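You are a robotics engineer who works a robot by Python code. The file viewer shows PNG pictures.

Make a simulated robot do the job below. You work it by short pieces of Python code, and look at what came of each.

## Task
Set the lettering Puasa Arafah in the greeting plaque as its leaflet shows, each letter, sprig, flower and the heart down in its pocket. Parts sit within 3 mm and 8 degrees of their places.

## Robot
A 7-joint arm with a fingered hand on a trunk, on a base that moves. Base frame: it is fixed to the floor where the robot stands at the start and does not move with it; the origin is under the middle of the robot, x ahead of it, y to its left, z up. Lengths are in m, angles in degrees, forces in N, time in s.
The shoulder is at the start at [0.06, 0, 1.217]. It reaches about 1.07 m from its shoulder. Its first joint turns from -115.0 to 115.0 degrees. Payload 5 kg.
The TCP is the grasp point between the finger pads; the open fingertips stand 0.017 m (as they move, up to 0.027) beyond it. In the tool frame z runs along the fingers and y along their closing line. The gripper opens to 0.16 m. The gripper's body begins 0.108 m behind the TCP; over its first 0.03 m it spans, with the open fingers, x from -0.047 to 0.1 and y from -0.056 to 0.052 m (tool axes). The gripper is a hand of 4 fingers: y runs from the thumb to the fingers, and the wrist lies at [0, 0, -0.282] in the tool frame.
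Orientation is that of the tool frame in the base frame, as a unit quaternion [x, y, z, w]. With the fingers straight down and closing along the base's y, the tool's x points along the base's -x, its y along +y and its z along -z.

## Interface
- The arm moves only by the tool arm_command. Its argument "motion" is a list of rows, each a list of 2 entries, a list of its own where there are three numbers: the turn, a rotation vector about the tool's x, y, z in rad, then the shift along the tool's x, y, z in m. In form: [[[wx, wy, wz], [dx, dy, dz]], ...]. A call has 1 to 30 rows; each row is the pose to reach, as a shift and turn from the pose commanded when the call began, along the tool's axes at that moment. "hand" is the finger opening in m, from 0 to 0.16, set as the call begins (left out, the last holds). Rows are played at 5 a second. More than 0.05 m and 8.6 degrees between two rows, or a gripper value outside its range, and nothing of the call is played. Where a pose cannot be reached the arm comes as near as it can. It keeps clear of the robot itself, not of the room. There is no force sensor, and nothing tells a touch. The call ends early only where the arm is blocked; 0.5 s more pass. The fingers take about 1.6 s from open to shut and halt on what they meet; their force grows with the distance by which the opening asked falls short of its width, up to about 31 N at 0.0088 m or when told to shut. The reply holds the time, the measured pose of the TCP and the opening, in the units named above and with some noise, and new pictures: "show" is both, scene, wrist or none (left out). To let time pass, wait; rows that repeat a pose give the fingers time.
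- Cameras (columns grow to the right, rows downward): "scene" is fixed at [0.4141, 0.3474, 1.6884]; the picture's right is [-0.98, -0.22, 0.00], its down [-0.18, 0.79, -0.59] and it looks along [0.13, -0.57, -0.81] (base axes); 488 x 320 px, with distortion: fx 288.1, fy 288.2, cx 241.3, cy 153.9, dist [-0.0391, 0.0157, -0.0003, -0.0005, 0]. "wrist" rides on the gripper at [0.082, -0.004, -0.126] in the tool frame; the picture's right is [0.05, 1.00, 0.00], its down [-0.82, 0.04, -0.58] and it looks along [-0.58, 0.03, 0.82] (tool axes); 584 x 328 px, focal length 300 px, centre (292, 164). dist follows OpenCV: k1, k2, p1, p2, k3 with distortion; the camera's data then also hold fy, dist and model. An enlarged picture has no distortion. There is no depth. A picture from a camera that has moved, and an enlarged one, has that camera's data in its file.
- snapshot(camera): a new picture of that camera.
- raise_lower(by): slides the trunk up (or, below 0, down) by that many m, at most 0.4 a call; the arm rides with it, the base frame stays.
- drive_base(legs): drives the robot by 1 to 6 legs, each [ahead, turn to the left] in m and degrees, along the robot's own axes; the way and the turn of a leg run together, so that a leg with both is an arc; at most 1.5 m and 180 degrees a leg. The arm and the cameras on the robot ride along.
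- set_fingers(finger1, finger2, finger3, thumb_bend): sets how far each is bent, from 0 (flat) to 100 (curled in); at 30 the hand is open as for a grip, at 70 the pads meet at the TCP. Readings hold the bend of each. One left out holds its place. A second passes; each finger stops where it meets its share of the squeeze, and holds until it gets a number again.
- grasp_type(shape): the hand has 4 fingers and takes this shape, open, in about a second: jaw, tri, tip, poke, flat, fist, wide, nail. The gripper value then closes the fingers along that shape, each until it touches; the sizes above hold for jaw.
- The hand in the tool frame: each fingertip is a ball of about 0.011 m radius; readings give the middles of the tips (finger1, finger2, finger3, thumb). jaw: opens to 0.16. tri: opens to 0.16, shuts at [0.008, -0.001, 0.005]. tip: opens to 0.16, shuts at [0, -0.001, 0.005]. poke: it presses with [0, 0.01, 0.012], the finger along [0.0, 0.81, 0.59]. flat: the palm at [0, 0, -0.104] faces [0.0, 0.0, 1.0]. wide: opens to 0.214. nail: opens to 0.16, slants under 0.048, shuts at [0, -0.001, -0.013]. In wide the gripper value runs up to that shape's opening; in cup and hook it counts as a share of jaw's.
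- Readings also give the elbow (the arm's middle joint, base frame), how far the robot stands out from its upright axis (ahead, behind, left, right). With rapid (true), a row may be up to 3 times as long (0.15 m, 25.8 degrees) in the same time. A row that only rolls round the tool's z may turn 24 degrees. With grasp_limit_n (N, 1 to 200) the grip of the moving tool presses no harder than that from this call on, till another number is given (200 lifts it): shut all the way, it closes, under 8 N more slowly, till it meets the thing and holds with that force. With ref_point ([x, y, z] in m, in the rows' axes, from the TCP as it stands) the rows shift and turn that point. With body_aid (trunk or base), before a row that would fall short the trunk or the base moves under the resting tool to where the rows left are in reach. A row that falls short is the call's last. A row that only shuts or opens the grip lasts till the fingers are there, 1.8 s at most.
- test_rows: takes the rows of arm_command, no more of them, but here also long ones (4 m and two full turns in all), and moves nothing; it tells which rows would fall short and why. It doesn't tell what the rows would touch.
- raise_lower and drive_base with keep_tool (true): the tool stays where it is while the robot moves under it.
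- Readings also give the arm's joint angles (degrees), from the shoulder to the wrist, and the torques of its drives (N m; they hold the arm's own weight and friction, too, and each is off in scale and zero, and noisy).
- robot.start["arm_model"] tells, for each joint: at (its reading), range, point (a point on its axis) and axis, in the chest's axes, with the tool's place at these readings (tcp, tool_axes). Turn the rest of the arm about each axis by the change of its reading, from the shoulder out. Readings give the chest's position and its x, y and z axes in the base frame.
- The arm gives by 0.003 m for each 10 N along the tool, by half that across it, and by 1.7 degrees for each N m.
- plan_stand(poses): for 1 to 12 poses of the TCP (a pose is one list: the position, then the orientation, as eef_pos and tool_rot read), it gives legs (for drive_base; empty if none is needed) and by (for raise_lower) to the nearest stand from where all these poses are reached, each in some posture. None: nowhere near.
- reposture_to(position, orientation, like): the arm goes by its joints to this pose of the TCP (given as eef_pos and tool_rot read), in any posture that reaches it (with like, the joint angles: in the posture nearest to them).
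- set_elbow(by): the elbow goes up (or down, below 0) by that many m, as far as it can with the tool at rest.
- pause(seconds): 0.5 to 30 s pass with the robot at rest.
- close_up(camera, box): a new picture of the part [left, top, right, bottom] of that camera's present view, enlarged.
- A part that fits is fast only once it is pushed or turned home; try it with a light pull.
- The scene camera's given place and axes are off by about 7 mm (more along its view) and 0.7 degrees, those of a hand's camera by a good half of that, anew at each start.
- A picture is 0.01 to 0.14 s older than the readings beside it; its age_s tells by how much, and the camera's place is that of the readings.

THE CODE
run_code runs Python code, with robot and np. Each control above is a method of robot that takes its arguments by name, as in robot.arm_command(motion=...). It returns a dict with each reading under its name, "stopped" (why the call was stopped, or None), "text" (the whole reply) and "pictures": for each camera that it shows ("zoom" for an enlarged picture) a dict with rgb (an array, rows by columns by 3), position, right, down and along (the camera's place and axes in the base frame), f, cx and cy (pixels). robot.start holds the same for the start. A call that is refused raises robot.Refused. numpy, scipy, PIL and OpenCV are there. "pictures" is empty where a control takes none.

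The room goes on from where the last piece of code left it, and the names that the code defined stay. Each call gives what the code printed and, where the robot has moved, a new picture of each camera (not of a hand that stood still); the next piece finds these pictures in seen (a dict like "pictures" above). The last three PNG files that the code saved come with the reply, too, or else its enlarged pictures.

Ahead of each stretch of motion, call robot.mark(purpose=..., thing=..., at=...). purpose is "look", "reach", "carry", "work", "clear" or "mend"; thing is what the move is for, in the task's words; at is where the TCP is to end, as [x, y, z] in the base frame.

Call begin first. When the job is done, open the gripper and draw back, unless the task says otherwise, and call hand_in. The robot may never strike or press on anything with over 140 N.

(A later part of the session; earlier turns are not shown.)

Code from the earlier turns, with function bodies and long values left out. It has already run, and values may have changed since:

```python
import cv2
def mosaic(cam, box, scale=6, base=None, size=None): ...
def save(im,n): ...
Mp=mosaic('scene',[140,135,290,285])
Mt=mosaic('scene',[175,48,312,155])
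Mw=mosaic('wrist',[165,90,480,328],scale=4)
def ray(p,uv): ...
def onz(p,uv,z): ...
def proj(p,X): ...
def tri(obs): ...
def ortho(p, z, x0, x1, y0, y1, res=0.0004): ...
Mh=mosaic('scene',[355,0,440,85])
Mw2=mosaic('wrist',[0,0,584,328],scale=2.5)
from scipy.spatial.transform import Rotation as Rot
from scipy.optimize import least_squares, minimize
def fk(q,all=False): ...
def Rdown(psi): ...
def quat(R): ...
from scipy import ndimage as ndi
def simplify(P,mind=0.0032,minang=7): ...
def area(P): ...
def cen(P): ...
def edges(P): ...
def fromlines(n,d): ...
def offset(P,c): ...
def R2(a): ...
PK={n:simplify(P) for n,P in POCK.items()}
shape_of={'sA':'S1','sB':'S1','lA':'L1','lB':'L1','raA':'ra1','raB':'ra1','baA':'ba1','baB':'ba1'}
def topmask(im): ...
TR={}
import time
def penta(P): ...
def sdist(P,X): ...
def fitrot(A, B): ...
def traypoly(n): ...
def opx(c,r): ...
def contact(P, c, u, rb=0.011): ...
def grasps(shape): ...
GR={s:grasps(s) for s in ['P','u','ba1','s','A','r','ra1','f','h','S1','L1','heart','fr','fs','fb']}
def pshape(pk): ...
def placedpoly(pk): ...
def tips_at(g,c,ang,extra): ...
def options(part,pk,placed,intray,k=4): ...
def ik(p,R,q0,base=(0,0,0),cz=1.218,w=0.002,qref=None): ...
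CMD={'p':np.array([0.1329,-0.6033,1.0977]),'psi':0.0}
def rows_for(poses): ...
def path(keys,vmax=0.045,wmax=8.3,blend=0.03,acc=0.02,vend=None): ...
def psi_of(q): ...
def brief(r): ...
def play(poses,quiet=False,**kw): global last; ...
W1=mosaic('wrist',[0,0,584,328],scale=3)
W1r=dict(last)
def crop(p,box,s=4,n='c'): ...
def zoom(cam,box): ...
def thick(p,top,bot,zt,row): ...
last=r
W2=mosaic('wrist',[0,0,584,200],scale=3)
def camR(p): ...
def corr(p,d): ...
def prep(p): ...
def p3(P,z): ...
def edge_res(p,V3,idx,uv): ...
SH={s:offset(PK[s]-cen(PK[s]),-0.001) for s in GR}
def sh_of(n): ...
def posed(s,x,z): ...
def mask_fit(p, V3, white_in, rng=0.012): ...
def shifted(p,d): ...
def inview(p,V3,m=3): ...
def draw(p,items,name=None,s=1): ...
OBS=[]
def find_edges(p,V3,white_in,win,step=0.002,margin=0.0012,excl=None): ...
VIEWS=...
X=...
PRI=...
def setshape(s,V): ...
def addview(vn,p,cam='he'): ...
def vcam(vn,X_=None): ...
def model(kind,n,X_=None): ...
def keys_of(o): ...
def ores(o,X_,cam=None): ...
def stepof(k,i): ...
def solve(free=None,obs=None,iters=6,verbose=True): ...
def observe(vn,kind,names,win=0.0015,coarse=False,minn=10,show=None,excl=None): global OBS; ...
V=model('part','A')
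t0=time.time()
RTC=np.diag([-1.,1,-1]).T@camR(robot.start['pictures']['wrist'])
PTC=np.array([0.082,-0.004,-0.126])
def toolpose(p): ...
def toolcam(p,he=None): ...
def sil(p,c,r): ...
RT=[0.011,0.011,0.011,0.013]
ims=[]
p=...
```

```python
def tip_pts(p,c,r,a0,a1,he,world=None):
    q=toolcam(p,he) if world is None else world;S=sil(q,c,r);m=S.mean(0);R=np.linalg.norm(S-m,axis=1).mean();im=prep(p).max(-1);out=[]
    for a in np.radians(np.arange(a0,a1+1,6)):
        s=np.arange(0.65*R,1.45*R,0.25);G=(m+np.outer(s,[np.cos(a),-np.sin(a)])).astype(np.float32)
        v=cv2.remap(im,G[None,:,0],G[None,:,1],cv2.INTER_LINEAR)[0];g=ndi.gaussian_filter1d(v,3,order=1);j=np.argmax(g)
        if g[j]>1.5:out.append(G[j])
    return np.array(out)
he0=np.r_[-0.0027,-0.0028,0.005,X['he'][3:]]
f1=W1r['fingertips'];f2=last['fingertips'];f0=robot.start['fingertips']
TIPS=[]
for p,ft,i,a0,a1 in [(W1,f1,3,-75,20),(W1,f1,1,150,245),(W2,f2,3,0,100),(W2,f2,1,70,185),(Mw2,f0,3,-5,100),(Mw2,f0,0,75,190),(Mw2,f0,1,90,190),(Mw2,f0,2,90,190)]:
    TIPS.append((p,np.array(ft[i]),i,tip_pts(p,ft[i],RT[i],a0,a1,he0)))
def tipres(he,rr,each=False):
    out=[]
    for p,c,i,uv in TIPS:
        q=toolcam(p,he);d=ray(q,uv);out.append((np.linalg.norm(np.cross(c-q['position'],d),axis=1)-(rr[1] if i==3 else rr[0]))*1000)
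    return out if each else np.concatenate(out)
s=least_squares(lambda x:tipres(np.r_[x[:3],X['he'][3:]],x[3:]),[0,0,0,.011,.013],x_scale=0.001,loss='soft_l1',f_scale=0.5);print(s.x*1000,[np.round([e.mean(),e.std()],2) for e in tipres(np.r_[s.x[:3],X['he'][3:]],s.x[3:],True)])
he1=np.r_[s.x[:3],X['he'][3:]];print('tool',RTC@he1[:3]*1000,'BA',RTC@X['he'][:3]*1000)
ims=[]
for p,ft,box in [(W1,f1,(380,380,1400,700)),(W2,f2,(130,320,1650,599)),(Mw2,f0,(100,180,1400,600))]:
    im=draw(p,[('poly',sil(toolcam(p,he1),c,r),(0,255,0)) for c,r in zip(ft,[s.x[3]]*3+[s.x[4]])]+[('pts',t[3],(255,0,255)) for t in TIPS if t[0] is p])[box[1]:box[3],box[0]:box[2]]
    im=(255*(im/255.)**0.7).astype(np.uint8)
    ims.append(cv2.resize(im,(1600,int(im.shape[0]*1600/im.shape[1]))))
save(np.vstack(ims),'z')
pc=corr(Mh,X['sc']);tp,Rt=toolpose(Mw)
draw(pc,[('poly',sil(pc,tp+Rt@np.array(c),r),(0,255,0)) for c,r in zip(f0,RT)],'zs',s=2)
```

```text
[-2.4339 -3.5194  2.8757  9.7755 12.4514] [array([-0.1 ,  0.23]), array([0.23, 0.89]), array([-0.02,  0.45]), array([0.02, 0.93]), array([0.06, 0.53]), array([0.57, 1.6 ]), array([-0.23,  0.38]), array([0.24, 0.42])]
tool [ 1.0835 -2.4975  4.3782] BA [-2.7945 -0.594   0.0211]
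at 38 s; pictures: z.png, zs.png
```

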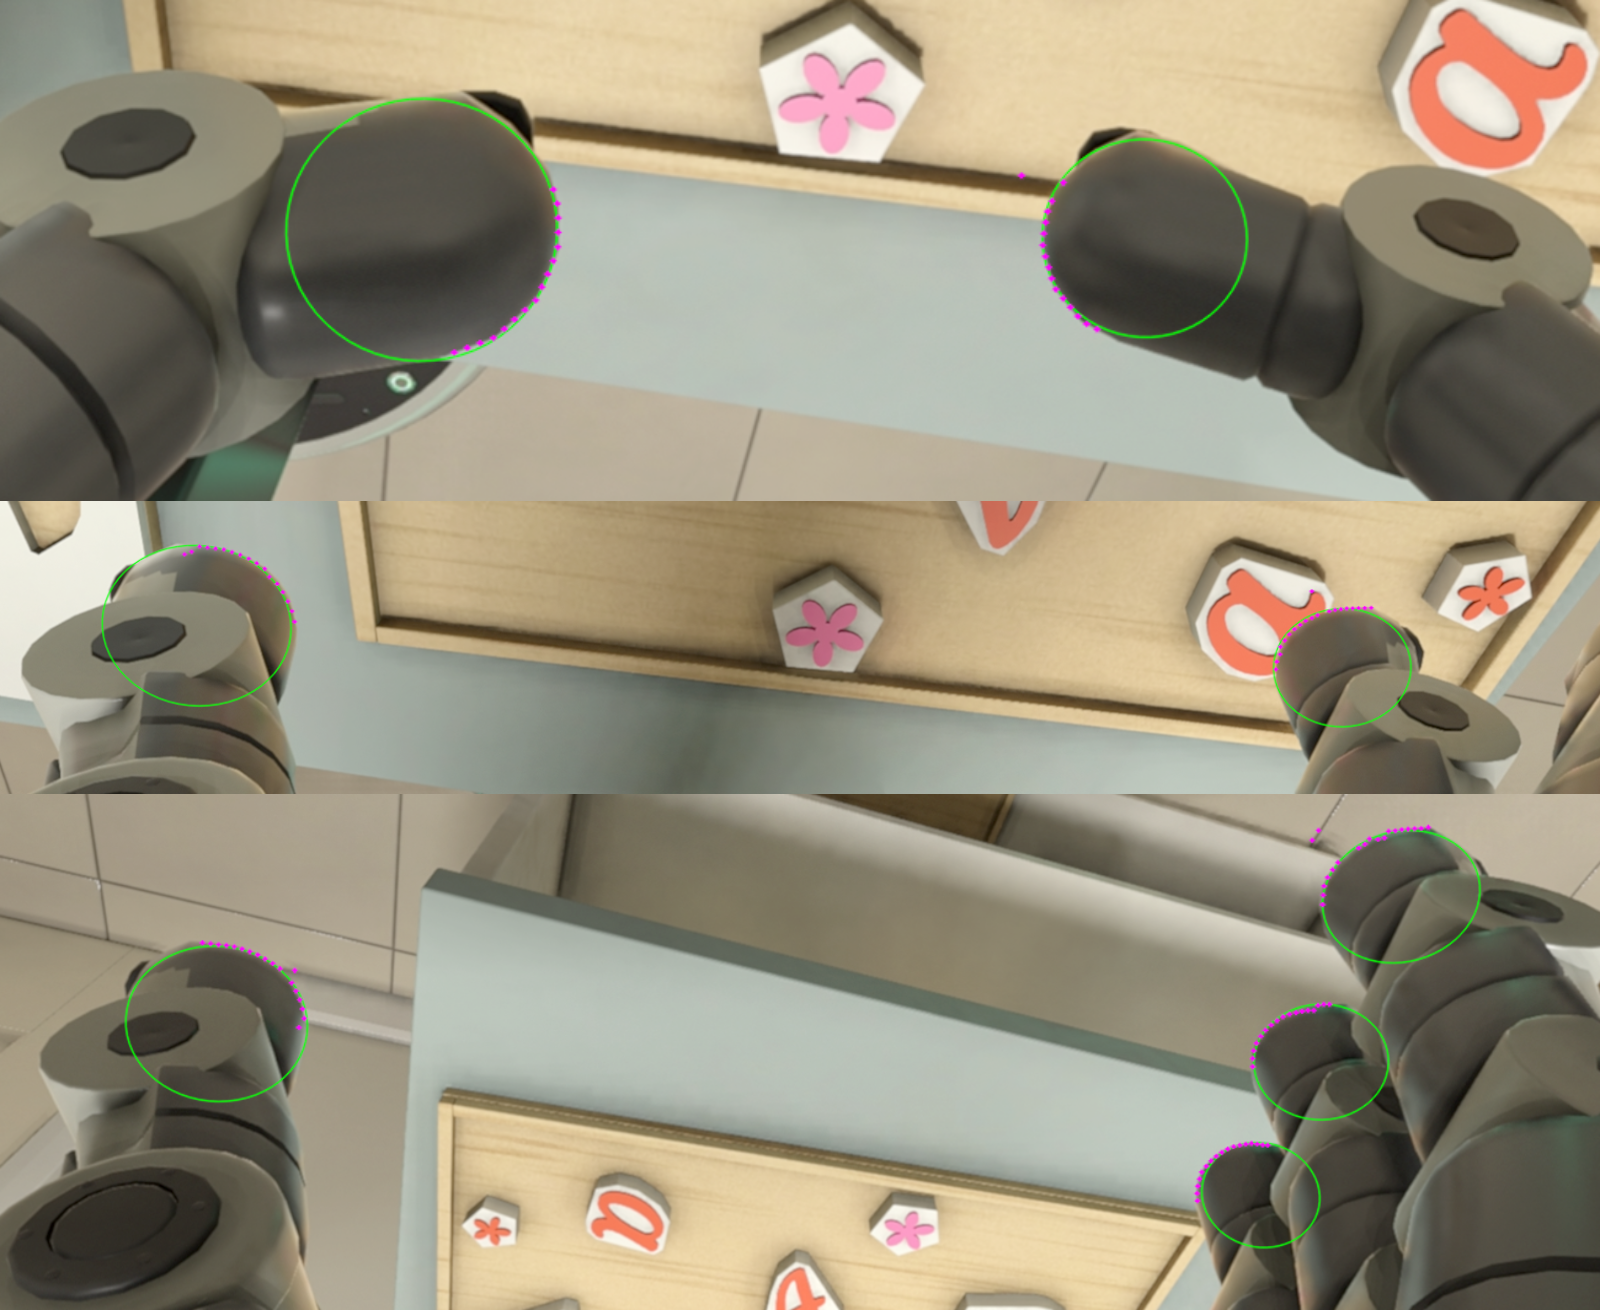

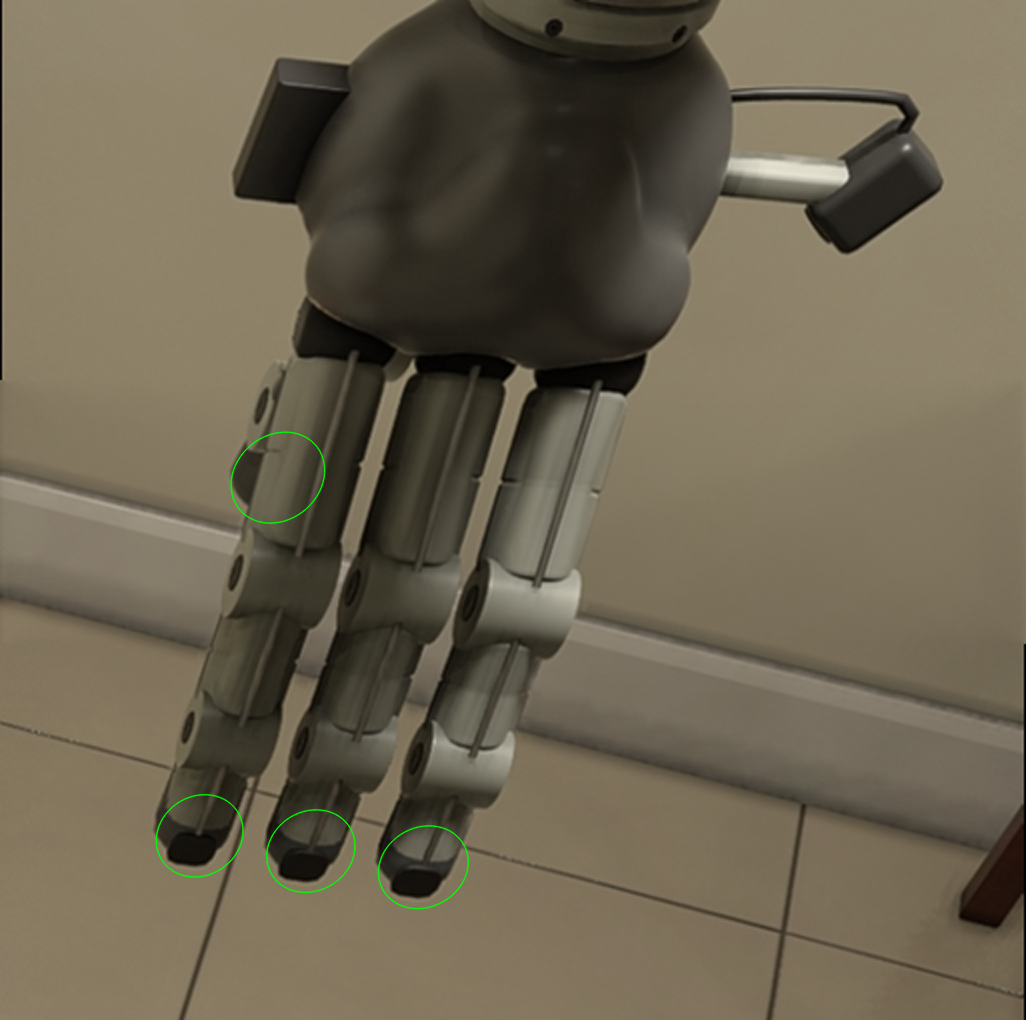

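```python
PRI['he']=(np.r_[he1[:3],0,0,0],np.array([.0006,.0007,.0012]+[np.radians(.4)]*3))
VS=np.array([.0008]*3+[np.radians(.1)]*3)
def addview(vn,p,cam='he'):
    VIEWS[vn]=dict(p=p,cam=cam)
    if cam=='he':X['v_'+vn]=np.zeros(6);PRI['v_'+vn]=(np.zeros(6),VS)
for vn in('Mw','W1','W2'):PRI['v_'+vn]=(np.zeros(6),VS)
SD=solve(iters=4)
def shape(s):return X['s_'+s].reshape(-1,2)
def grasp_geo(s,a,o=0.0):
    S=shape(s);c=cen(S);u=R2(a)[:,0];v=R2(a)[:,1]
    (d1,n1),(d2,n2)=contact(S,c+v*o,u,0.012),contact(S,c+v*o,-u,0.012)
    return dict(mid=c+v*o+u*(d1-d2)/2,w=d1+d2-0.024,n=(round(n1),round(n2)),a=a)
def pick_pose(n,g,psi_near):
    x=X['t_'+n];m=R2(x[2])@g['mid']+x[:2];psi=g['a']+x[2]-90
    psi+=180*round((psi_near-psi)/180);return m,psi
g=grasp_geo('P',21);print(g);m,psi=pick_pose('P',g,176);print(m,psi)
CMD['p']=np.array([0.5505,-0.4975,1.0098]);CMD['psi']=175.9
zf=X['zt'][0]-0.012
tgt=[m[0],m[1],zf+0.017+0.035,psi]
robot.mark(purpose='reach',thing='letter P',at=[m[0],m[1],zf+0.019])
r=play(path([[m[0]-0.02,m[1]+0.02,tgt[2]+0.04,psi],tgt]),hand=float(g['w']+0.012));print(r['fingertips'])
W3=mosaic('wrist',[0,0,584,328],scale=3);save(W3['rgb'],'w');print(toolpose(W3)[0])
```

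```text
n 5003 mad 0.22
he [-2.09 -2.34  5.21] [-0.01   0.07  -0.097] sd [0.54 0.62 0.99] [0.07 0.09 0.12]
sc [ 6.06 -1.67 15.11] [ 0.066  0.126 -0.136] sd [2.21 1.26 2.3 ] [0.04 0.09 0.11]
zt [0.82441] [0.00116]
zp [0.81678] [0.00117]
c [0.00076] [5e-05]
b [0.34694] [0.0455]
v_Mw [0.31 0.41 1.11] [-0.02  -0.01   0.075] sd [0.77 0.67 0.63] [0.06 0.06 0.06]
v_W1 [ 0.01  0.6  -0.02] [0.028 0.045 0.014] sd [0.55 0.54 0.5 ] [0.06 0.06 0.06]
v_W2 [ 0.29  0.53 -0.05] [-0.009 -0.03  -0.095] sd [0.55 0.54 0.5 ] [0.06 0.06 0.06]
{'mid': array([0.0041, 0.0013]), 'w': 0.04149797058105469, 'n': (3, 3), 'a': 21}
[ 0.66   -0.6397] 177.19112186458213
t 40.4 stop None pos [0.6611, -0.6397, 0.8653] err mm [ 1.1 -0.   0.9] psi 177.59 tilt [-0.11  0.  ] open 0.0592 q [24.6, 57.5, 14.4, 78.9, -31.2, 53.4, 62.7] cz 1.2172
[[0.0305, 0.125, -0.0154], [0.0003, 0.0369, 0.0056], [-0.0303, 0.1253, -0.0149], [0.0002, -0.0464, 0.0047]]
[ 0.6606 -0.6403  0.8639]
at 40 s; pictures: scene, wrist, w.png
```

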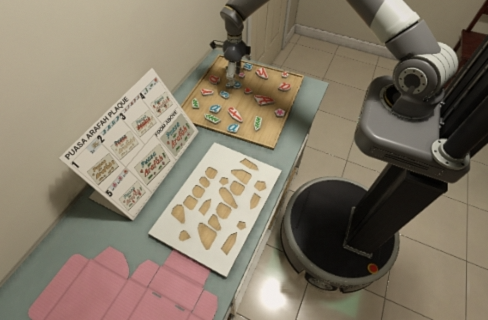

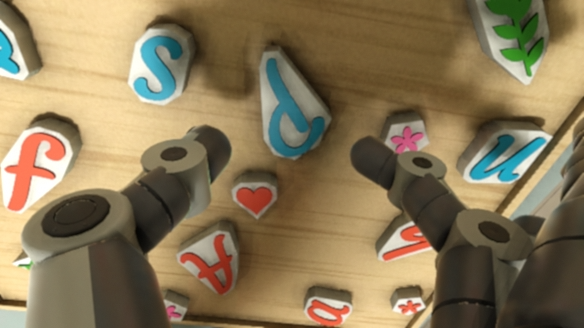

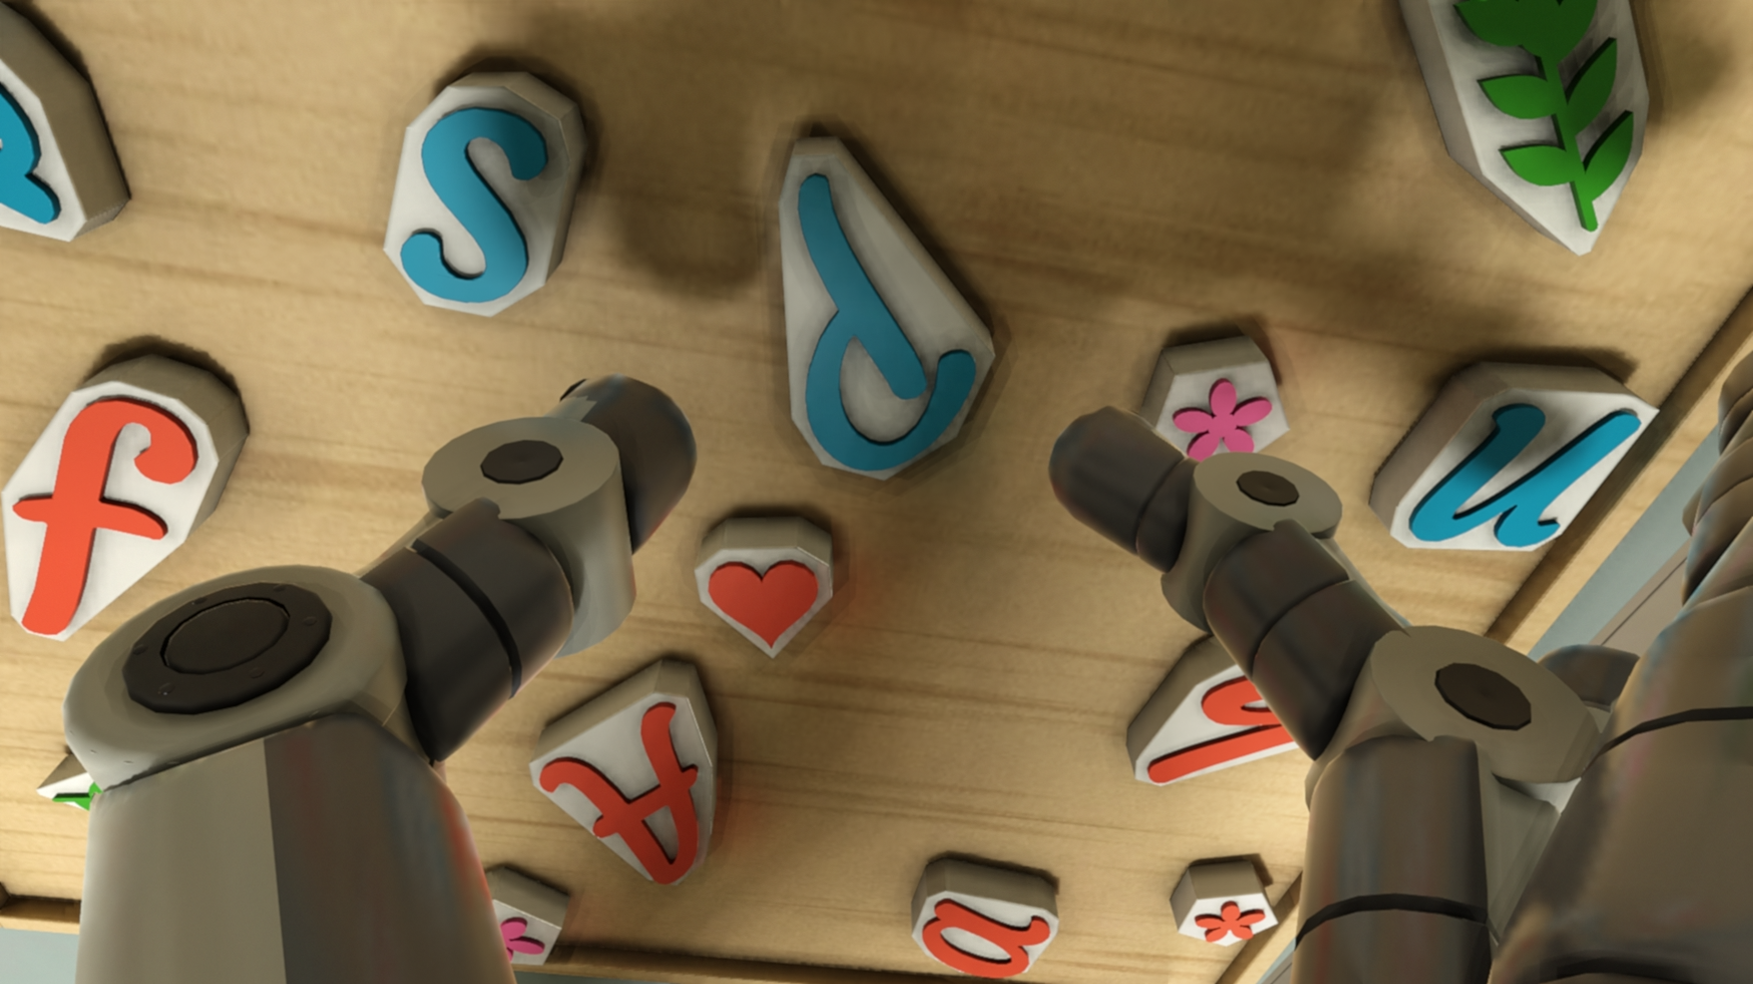

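```python
addview('W3',W3)
it=observe('W3','part',['P','s','heart','u','f','A','fs','fr','raB','sB','baA'],win=0.002)
SD=solve(iters=3,verbose=False)
it=observe('W3','part',['P','s','heart','u','f','A','fs','fr','raB','sB','baA'],win=0.001)
SD=solve(iters=3)
it=observe('W3','part',['P','s','heart','u','f','A','fs','fr','raB','sB','baA'],win=0.001)
ft=last['fingertips']
it+=[('poly',sil(toolcam(W3),ft[i],rr),(0,255,255)) for i,rr in((1,0.0098),(3,0.0124))]
draw(vcam('W3'),it,'w')
print(last['text'])
```

```text
n 5425 mad 0.24
he [-2.17 -2.6   4.66] [-0.019  0.027 -0.034] sd [0.53 0.61 0.97] [0.06 0.08 0.1 ]
sc [ 3.52 -0.68 13.29] [ 0.065  0.202 -0.089] sd [1.93 1.11 2.14] [0.03 0.07 0.09]
zt [0.82299] [0.00108]
zp [0.81542] [0.00108]
c [0.00076] [4e-05]
b [0.34553] [0.03828]
v_Mw [0.24 0.02 1.28] [0.009 0.019 0.068] sd [0.76 0.65 0.6 ] [0.05 0.05 0.05]
v_W1 [ 0.4  -0.06  0.37] [0.064 0.041 0.01 ] sd [0.46 0.47 0.43] [0.06 0.05 0.05]
v_W2 [ 0.68 -0.14  0.33] [ 0.025 -0.034 -0.1  ] sd [0.46 0.47 0.43] [0.06 0.05 0.05]
v_W3 [-0.86  1.38 -1.19] [-0.099 -0.025  0.019] sd [0.54 0.55 0.45] [0.06 0.05 0.05]
t: 40.4
eef_pos: [0.6611, -0.6397, 0.8653]
tool_rot: [1.0, -0.021, -0.001, 0.0]
opening: 0.0592
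shape: tip
bend: [2.0, 57.0, 2.0, 54.0]
fingertips: [[0.0305, 0.125, -0.0154], [0.0003, 0.0369, 0.0056], [-0.0303, 0.1253, -0.0149], [0.0002, -0.0464, 0.0047]]
joint angles: [24.6, 57.5, 14.4, 78.9, -31.2, 53.4, 62.7]
joint torques: [1.4, -25.58, -0.16, -9.48, 0.01, -0.41, 0.1]
elbow: [0.3633, -0.5432, 1.3942]
joints allow a turn about the tool's z of: [180.0, -250.0]
trunk travel left (down, up): [-0.827, 0.163]
robot x, y, heading: [0.0191, -0.3434, -10.8]
stands out: [0.791, 0.302, 0.345, 0.345]
chest position: [0.0218, -0.3391, 1.2172]
chest axes: [[0.9816, -0.191, 0.0], [0.191, 0.9816, 0.0001], [0.0, -0.0001, 1.0]]
at 40 s; pictures: w.png
```

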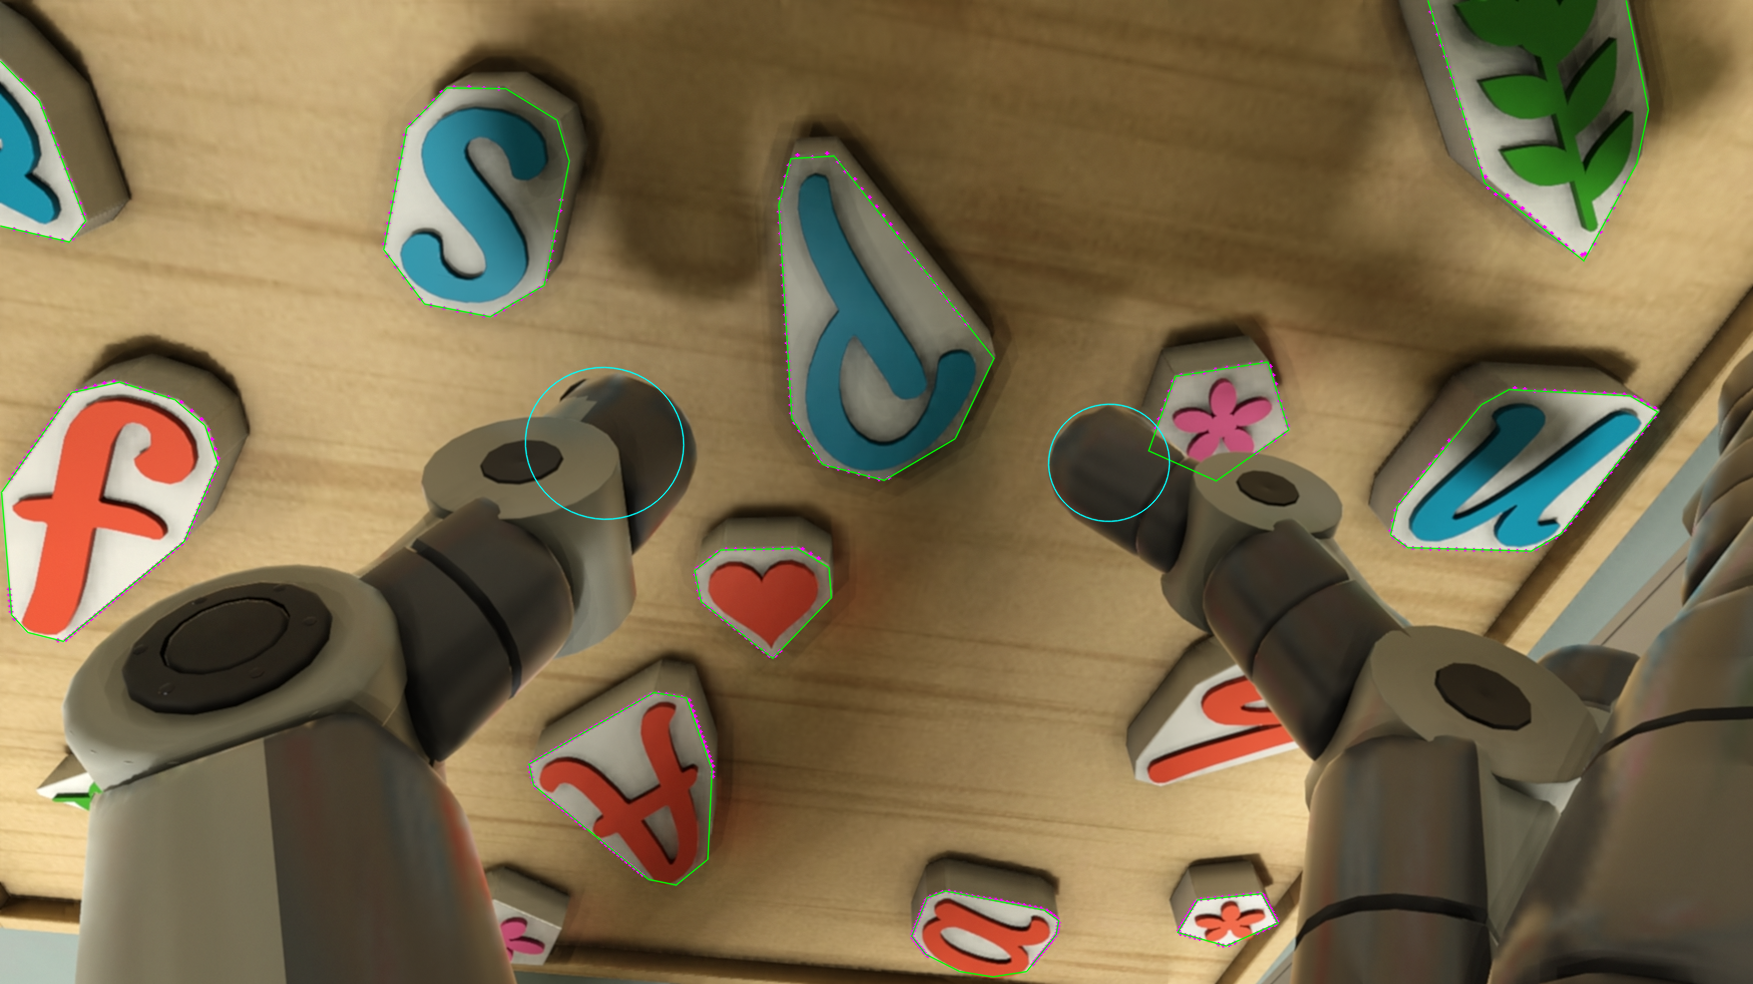

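```python
def tool_from(vn):
    c=vcam(vn);tc=toolcam(c);R=camR(c)@camR(tc).T;p=c['position']-R@tc['position']
    psi=np.degrees(np.arctan2(-R[1,0],-R[0,0]));psi+=360*round((CMD['psi']-psi)/360)
    return p,psi,R
tp,tpsi,Rt=tool_from('W3');print(tp,tpsi,np.degrees(Rt[:2,2]),'cmd',CMD)
m,psi=pick_pose('P',grasp_geo('P',21),176);zf=X['zt'][0]-0.012
want=np.r_[m,zf+0.0185];print(want,psi)
d=want-tp
r=play(path([np.r_[CMD['p']+d,CMD['psi']+psi-tpsi]],vmax=0.02,acc=0.008));print(r['fingertips'])
def wview(vn,box=(0,0,584,328),scale=3):
    W=mosaic('wrist',list(box),scale=scale);addview(vn,W);VIEWS[vn]['cmd']=dict(CMD);VIEWS[vn]['r']={k:v for k,v in last.items() if k!='pictures'};return W
W4=wview('W4')
nm=['P','s','heart','u','f','A','fs','fr','raB','sB','baA','h']
observe('W4','part',nm,win=0.003);solve(iters=3,verbose=False,free=lambda k:k=='v_W4')
observe('W4','part',nm,win=0.001);solve(iters=3);it=observe('W4','part',nm,win=0.001)
it+=[('poly',sil(toolcam(W4),r['fingertips'][i],rr),(0,255,255)) for i,rr in((1,0.0098),(3,0.0124))]
draw(vcam('W4'),it,'w');print(tool_from('W4')[:2],CMD,X['zt']-0.012)
```

```text
[ 0.66   -0.6394  0.8658] 177.41173296529084 [-0.0819 -0.0232] cmd {'p': array([ 0.66  , -0.6397,  0.8644]), 'psi': 177.19112186458213}
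[ 0.6608 -0.6403  0.8295] 177.14899961387025
t 41.8 stop None pos [0.6618, -0.6407, 0.8286] err mm [ 0.9 -0.1  0.5] psi 177.02 tilt [0.   0.11] open 0.0538 q [24.0, 61.4, 13.5, 77.1, -30.6, 50.8, 63.9] cz 1.2172
[[0.0301, 0.1219, -0.0131], [0.0003, 0.0369, 0.0056], [-0.03, 0.1214, -0.0128], [-0.0006, -0.0401, 0.0042]]
n 5786 mad 0.24
he [-2.22 -2.69  4.51] [-0.024  0.011 -0.025] sd [0.52 0.61 0.95] [0.05 0.08 0.1 ]
sc [ 3.04 -0.72 11.97] [ 0.043  0.201 -0.076] sd [1.84 1.05 2.06] [0.03 0.07 0.09]
zt [0.82245] [0.00104]
zp [0.81492] [0.00105]
c [0.00073] [4e-05]
b [0.31791] [0.0369]
v_Mw [ 0.2  -0.28  1.59] [-0.006  0.027  0.069] sd [0.76 0.64 0.59] [0.05 0.05 0.05]
v_W1 [ 0.7  -0.46  0.37] [0.073 0.029 0.006] sd [0.41 0.44 0.39] [0.06 0.05 0.05]
v_W2 [ 0.98 -0.54  0.33] [ 0.036 -0.046 -0.103] sd [0.41 0.44 0.39] [0.06 0.05 0.05]
v_W3 [-0.58  0.83 -1.07] [-0.092 -0.014  0.032] sd [0.45 0.45 0.39] [0.05 0.05 0.05]
v_W4 [-0.93  1.53 -0.49] [-0.012  0.005 -0.005] sd [0.45 0.47 0.4 ] [0.05 0.05 0.05]
(array([ 0.6615, -0.6411,  0.8299]), np.float64(176.92751188753937)) {'p': array([ 0.6609, -0.6406,  0.8281]), 'psi': 176.92838851316154} [0.8105]
at 42 s; pictures: scene, wrist, w.png
```

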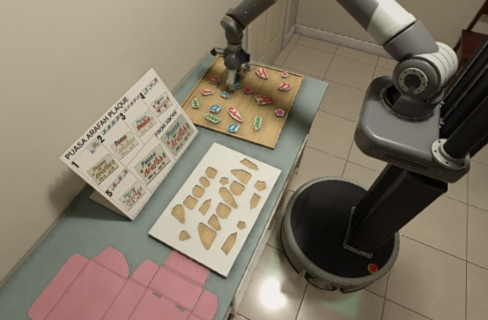

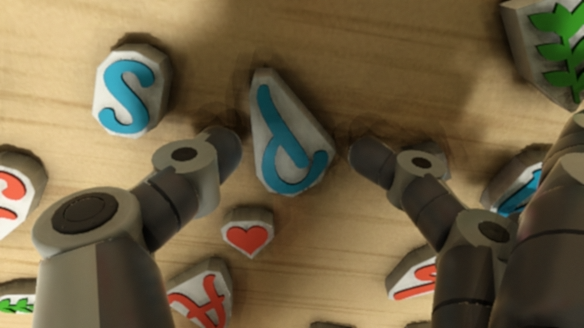

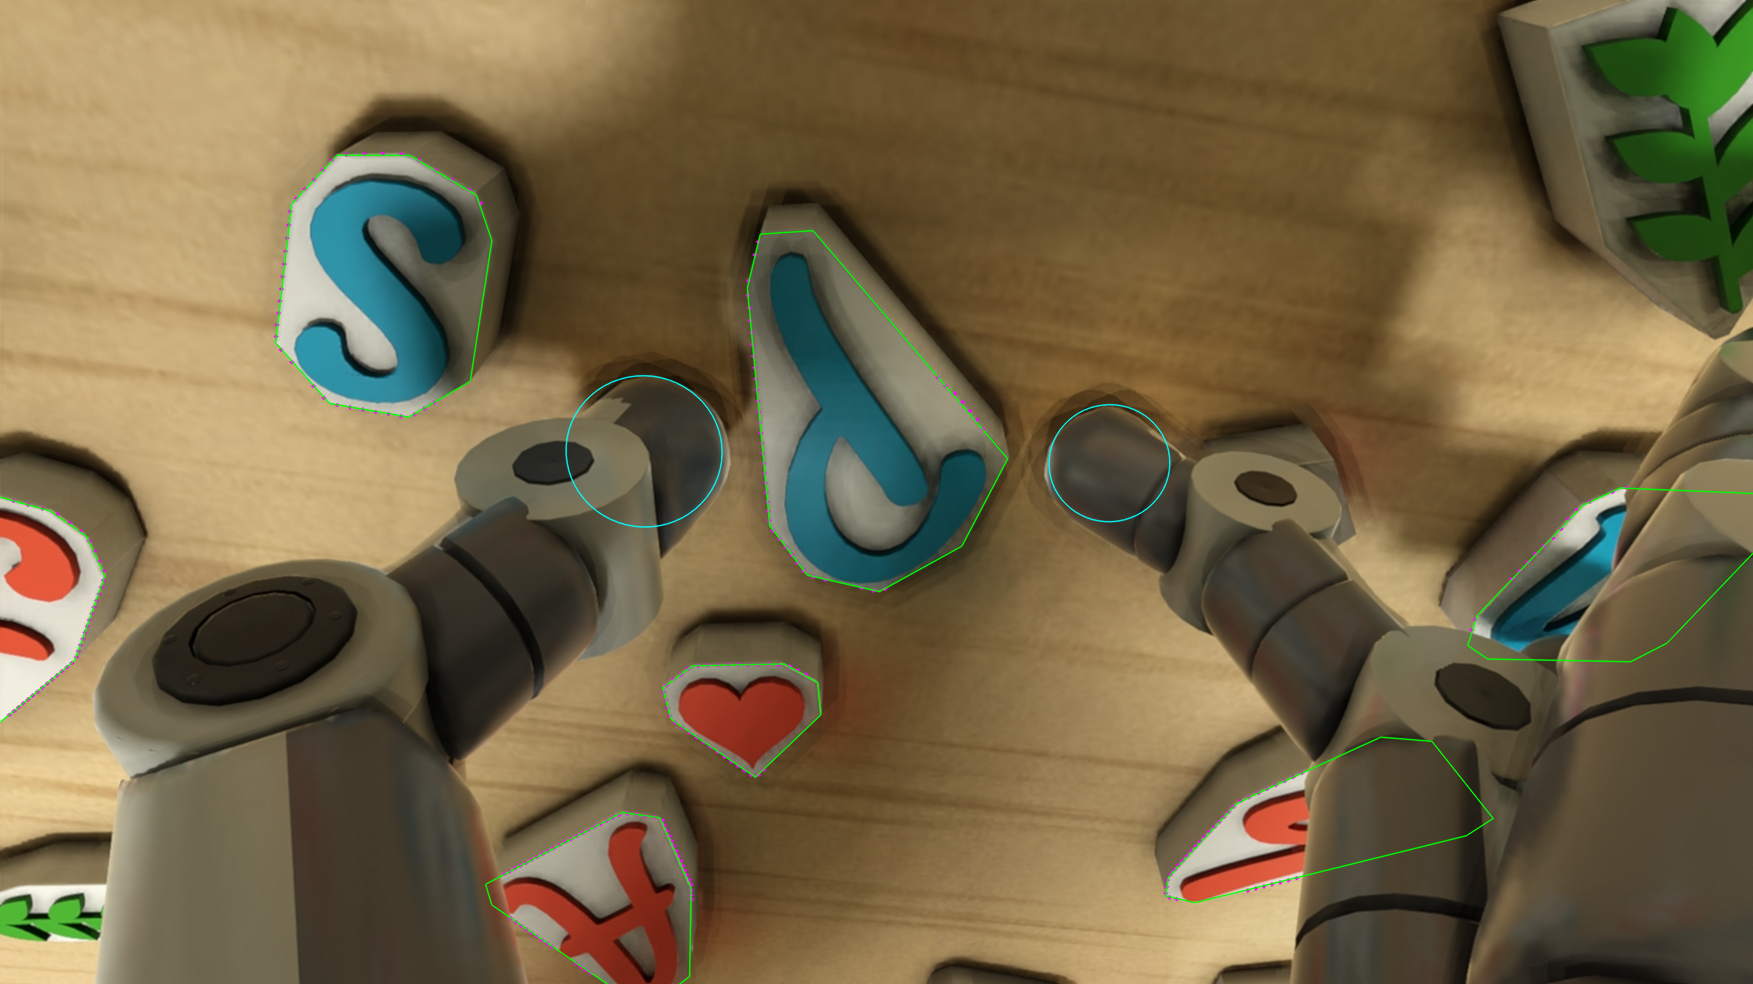

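```python
p0=np.r_[CMD['p']+[0,0,-0.001],CMD['psi']]
r=play([p0,p0,p0,p0],hand=0.0,grasp_limit_n=6);print(r['fingertips'],r['bend'])
W5=wview('W5')
nm=['s','heart','u','f','A','h']
observe('W5','part',nm,win=0.003);solve(iters=3,verbose=False,free=lambda k:k=='v_W5')
it=observe('W5','part',nm,win=0.001);solve(iters=3,free=lambda k:k=='v_W5')
it+=[('poly',sil(toolcam(W5),r['fingertips'][i],rr),(0,255,255)) for i,rr in((1,0.0098),(3,0.0124))]+[('poly',proj(vcam('W5'),model('part','P')),(255,255,0))]
draw(vcam('W5'),it,'w');print(tool_from('W5')[:2],CMD)
```

```text
t 43.0 stop None pos [0.6616, -0.6403, 0.8268] err mm [ 0.7  0.3 -0.3] psi 177.02 tilt [ 0. -0.] open 0.0387 q [24.0, 61.5, 13.5, 77.1, -30.6, 50.7, 64.0] cz 1.2172
[[0.0301, 0.1171, -0.0084], [0.0004, 0.0293, 0.0063], [-0.0295, 0.1171, -0.0082], [0.0003, -0.032, 0.0035]] [8.0, 61.0, 8.0, 60.0]
n 5975 mad 0.24
v_W5 [-0.9   2.23 -0.95] [ 0.07  -0.071 -0.019] sd [0.1  0.13 0.06] [0.04 0.02 0.02]
(array([ 0.6615, -0.641 ,  0.8284]), np.float64(176.94240873984626)) {'p': array([ 0.6609, -0.6406,  0.8271]), 'psi': 176.92838851316154}
at 43 s; pictures: scene, wrist, w.png
```

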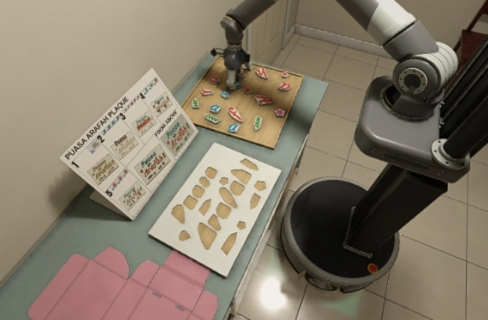

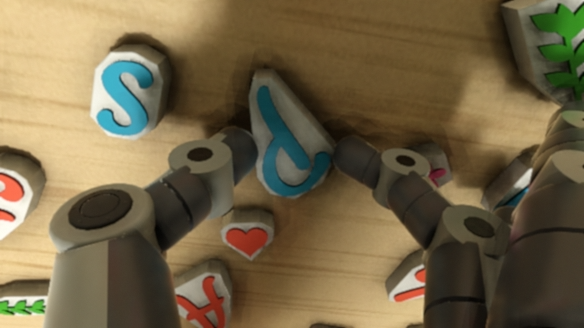

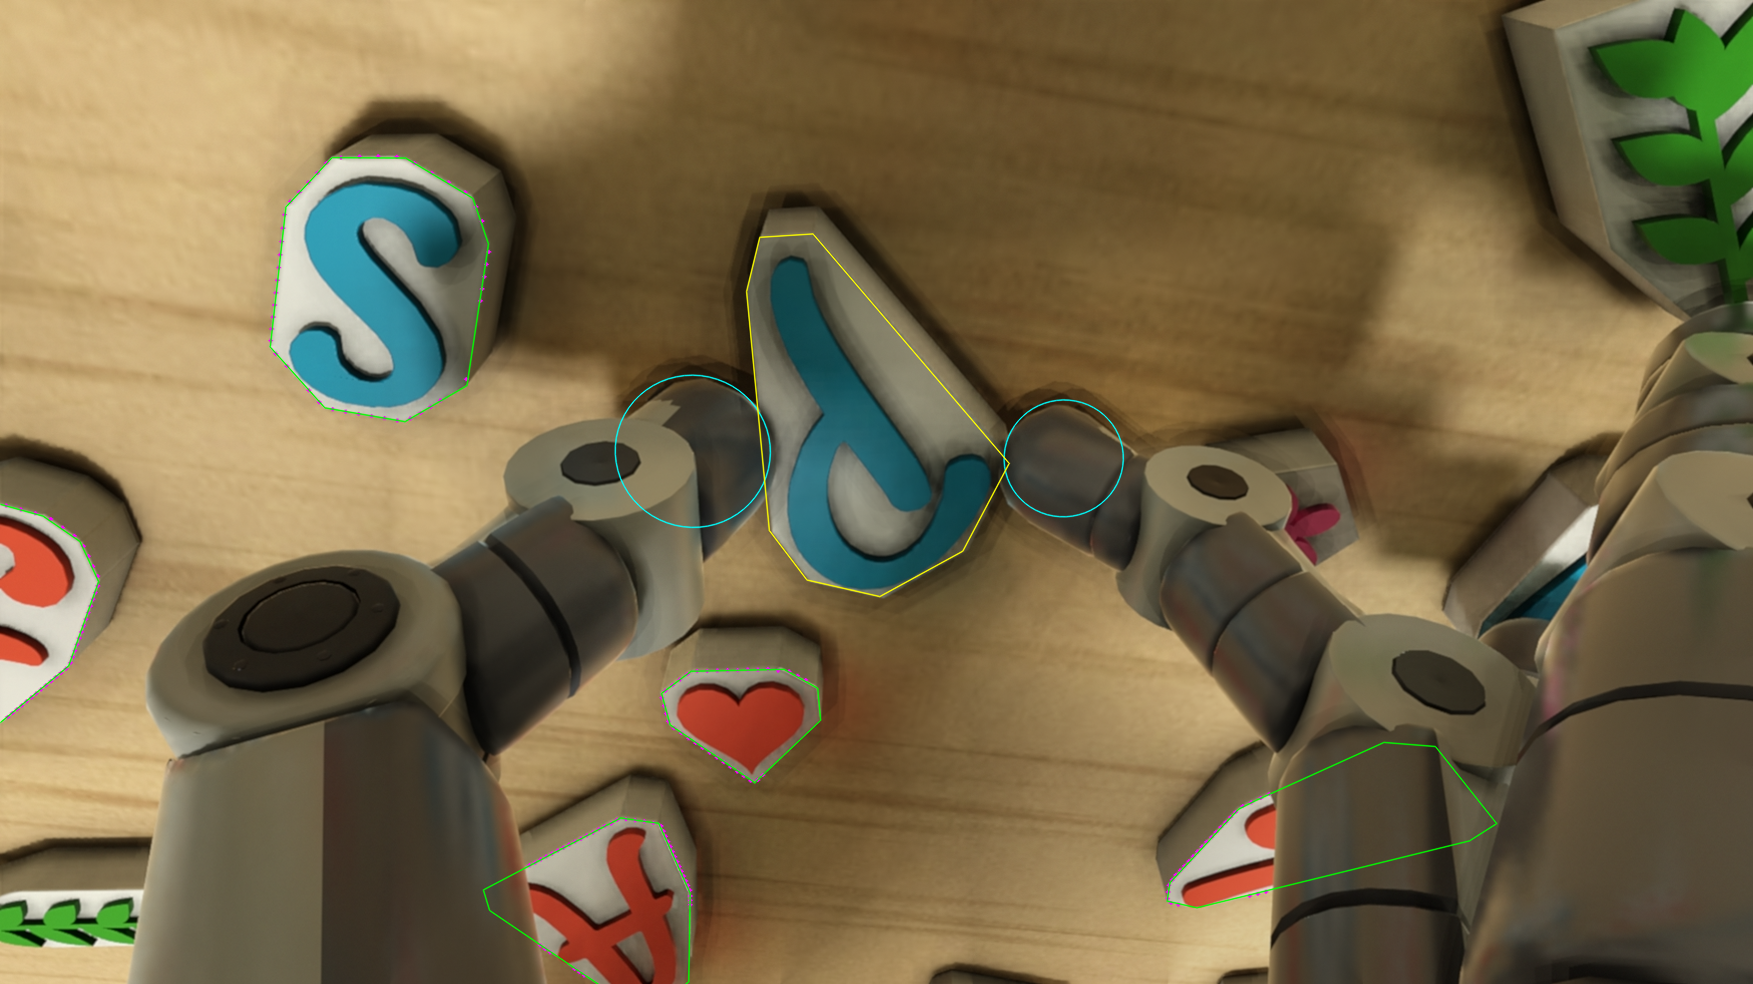

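```python
HREL=0.0015
COL={n:('b' if n in('P','u','s','baA','baB') else 'g' if n in('sA','sB','lA','lB') else 'p' if n in('fs','fb') else 'r') for n in TR}
def feat(p,col):
    k='feat'+col
    if k not in p:
        f=cv2.GaussianBlur(p['rgb'].astype(np.float32),(0,0),0.9);r,g,b=f[...,0],f[...,1],f[...,2];S=r+g+b+25
        p[k]={'b':(b-r)/S/0.33+0.1,'r':((r-g)/S-0.03)/0.36,'p':((r-g)/S-0.02+(b-g)/S+0.04)/0.30,'g':((g-r)/S+0.02)/0.3}[col]
    return p[k]
TPL={}
def partT(n):
    x=X['t_'+n];return Rot.from_euler('z',x[2],degrees=True).as_matrix(),np.r_[x[:2],X['zt'][0]]
def make_tpl(n,vn,RT_=None):
    p=vcam(vn);F=feat(VIEWS[vn]['p'],COL[n]);R,t=RT_ or partT(n);S=shape(sh_of(n))
    m=np.zeros(F.shape,np.uint8);cv2.fillPoly(m,[np.round(proj(p,p3(offset(S,0.0003),0.001)@R.T+t)).astype(np.int32)],1)
    b=((F>0.5)&(m>0)).astype(np.uint8);cs=cv2.findContours(b,cv2.RETR_LIST,cv2.CHAIN_APPROX_NONE)[0]
    Fs=cv2.GaussianBlur(F,(0,0),1.5);gx=cv2.Sobel(Fs,cv2.CV_32F,1,0)/8;gy=cv2.Sobel(Fs,cv2.CV_32F,0,1)/8
    uv=np.concatenate([c[::3,0,:] for c in cs if len(c)>25]);g=np.stack([gx[uv[:,1],uv[:,0]],gy[uv[:,1],uv[:,0]]],-1)
    nr=-g/np.maximum(np.linalg.norm(g,axis=1,keepdims=True),1e-9);uv=uv.astype(float)
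    d,ok=relief_search(F,uv,nr,3);uv=(uv+nr*d[:,None])[ok];nr=nr[ok]
    tg=np.stack([-nr[:,1],nr[:,0]],-1);z0=t[2]
    A=onz(p,uv,z0);T=onz(p,uv+tg,z0)-A;N=np.cross(T,[0,0,1.]);N/=np.linalg.norm(N,axis=1,keepdims=True)
    N*=np.sign(((onz(p,uv+nr,z0)-A)*N).sum(1))[:,None]
    away=((p['position']-A)*N).sum(1)<0
    A=np.where(away[:,None],onz(p,uv,z0+HREL),A)
    TPL[n]=((A-t)@R,N@R);return len(A)
def relief_search(F,uv,nr,w):
    s=np.arange(-w-3,w+3.01,0.25);G=(uv[:,None]+s[None,:,None]*nr[:,None]).astype(np.float32)
    v=cv2.remap(F,G[...,0],G[...,1],cv2.INTER_LINEAR);g=-ndi.gaussian_filter1d(v,3,axis=1,order=1)
    gi=g[:,12:-12]*np.exp(-0.5*(s[12:-12]/(1.5*w))**2);j=np.argmax(gi,1)+12;k=np.arange(len(uv))
    for _ in range(3): j=np.clip(j+(g[k,j+1]>g[k,j]).astype(int)-(g[k,j-1]>g[k,j]).astype(int),12,len(s)-13)
    den=g[k,j-1]-2*g[k,j]+g[k,j+1];d=0.5*(g[k,j-1]-g[k,j+1])/np.where(np.abs(den)<1e-9,1e-9,den)
    ok=(g[k,j]>0.018)&(np.abs(d)<1)&(v[k,j-10]>0.55)&(v[k,j+10]<0.45)
    return s[j]+np.clip(d,-1,1)*0.25,ok
def track(n,cam,raw,R,t,sd=(.003,.003,.001,3,3,5),wins=(12,6,3,3),show=None):
    """6-dof pose of part n (top-face frame) in cam's frame of reference; sd: prior in the reference axes"""
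    F=feat(raw,COL[n]);A,N=TPL[n];sd=np.array(sd,float)*[1,1,1,np.pi/180,np.pi/180,np.pi/180];x=np.zeros(6)
    def pose(x):return Rot.from_rotvec(x[3:]).as_matrix()@R,t+x[:3]
    def pts(x):
        Rr,tr=pose(x);away=((cam['position']-(A@Rr.T+tr))*(N@Rr.T)).sum(1)<0
        B=A.copy();B[:,2]=np.where(away,HREL,0);return B@Rr.T+tr,Rr
    for w in wins:
        w=w*cam['f']/900
        P_,Rr=pts(x);uv=proj(cam,P_);tg=proj(cam,P_+np.cross(N,[0,0,1.])@Rr.T*1e-4)-uv;tg/=np.linalg.norm(tg,axis=1,keepdims=True)
        nr=np.stack([-tg[:,1],tg[:,0]],-1);nr*=np.sign(((proj(cam,P_+N@Rr.T*1e-4)-uv)*nr).sum(1))[:,None]
        d,ok=relief_search(F,uv,nr,w);m=uv+nr*d[:,None];B=(P_-pose(x)[1])@Rr
        def res(y):
            Rr,tr=pose(y*sd);e=((proj(cam,B@Rr.T+tr)-m)*nr).sum(1)[ok]/(0.4*cam['f']/900)
            return np.r_[np.sign(e)*np.sqrt(2*(np.sqrt(1+e*e)-1))*0.45,y]
        s=least_squares(res,x/sd);x=s.x*sd
    e=((proj(cam,pts(x)[0])-m)*nr).sum(1)[ok];C=np.sqrt(np.diag(np.linalg.inv(s.jac.T@s.jac)))*sd
    info='d %s mm rot %s  n %d/%d mad %.2f sd %s'%(np.round(x[:3]*1000,2),np.round(np.degrees(x[3:]),2),ok.sum(),len(ok),np.median(np.abs(e)),np.round(np.r_[C[:3]*1000,np.degrees(C[3:])],2))
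    return pose(x)+(info,m[ok],ok.mean())
print(make_tpl('P','W3'))
for vn in('W3','W4','W5'):
    R_,t_,info,mm,_=track('P',vcam(vn),VIEWS[vn]['p'],*partT('P'));print(vn,info)
tp,tpsi,Rt=tool_from('W5');HELD=(Rt.T@R_,Rt.T@(t_-tp));print('in tool',HELD[1])
robot.mark(purpose='carry',thing='letter P',at=[0.70,0.0,0.84])
r=play(path([np.r_[CMD['p']+[0,0,0.04],CMD['psi']]],vmax=0.02,acc=0.008));print(r['fingertips'])
W6=wview('W6');R_,t_,info,mm,_=track('P',toolcam(W6),W6,*HELD);print(info)
draw(W6,[('pts',mm,(255,0,255)),('poly',proj(toolcam(W6),p3(shape('P'),0)@R_.T+t_),(0,255,0))],'w')
```

```text
346
W3 d [0. 0. 0.] mm rot [-0.01 -0.    0.  ]  n 346/346 mad 0.01 sd [0.1  0.01 0.22 0.3  0.22 0.05]
W4 d [ 0.05 -0.02  0.31] mm rot [-0.01 -0.13  0.02]  n 346/346 mad 0.13 sd [0.09 0.01 0.15 0.22 0.16 0.05]
W5 d [ 0.17 -0.42  0.71] mm rot [-0.17 -0.08  0.55]  n 346/346 mad 0.16 sd [0.1  0.01 0.16 0.22 0.17 0.05]
in tool [ 0.0003 -0.0043  0.0053]
t 44.5 stop None pos [0.6611, -0.6396, 0.8661] err mm [ 0.2  1.  -1. ] psi 177.02 tilt [ 0. -0.] open 0.0371 q [24.1, 57.2, 13.6, 78.7, -30.2, 53.6, 62.5] cz 1.2172
[[0.0304, 0.0975, 0.0039], [0.0004, 0.0293, 0.0063], [-0.0298, 0.0967, 0.0039], [0.0003, -0.032, 0.0035]]
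d [0.12 0.05 0.24] mm rot [-0.01  0.06  0.01]  n 346/346 mad 0.16 sd [0.1  0.01 0.17 0.23 0.17 0.05]
at 44 s; pictures: scene, wrist, w.png
```

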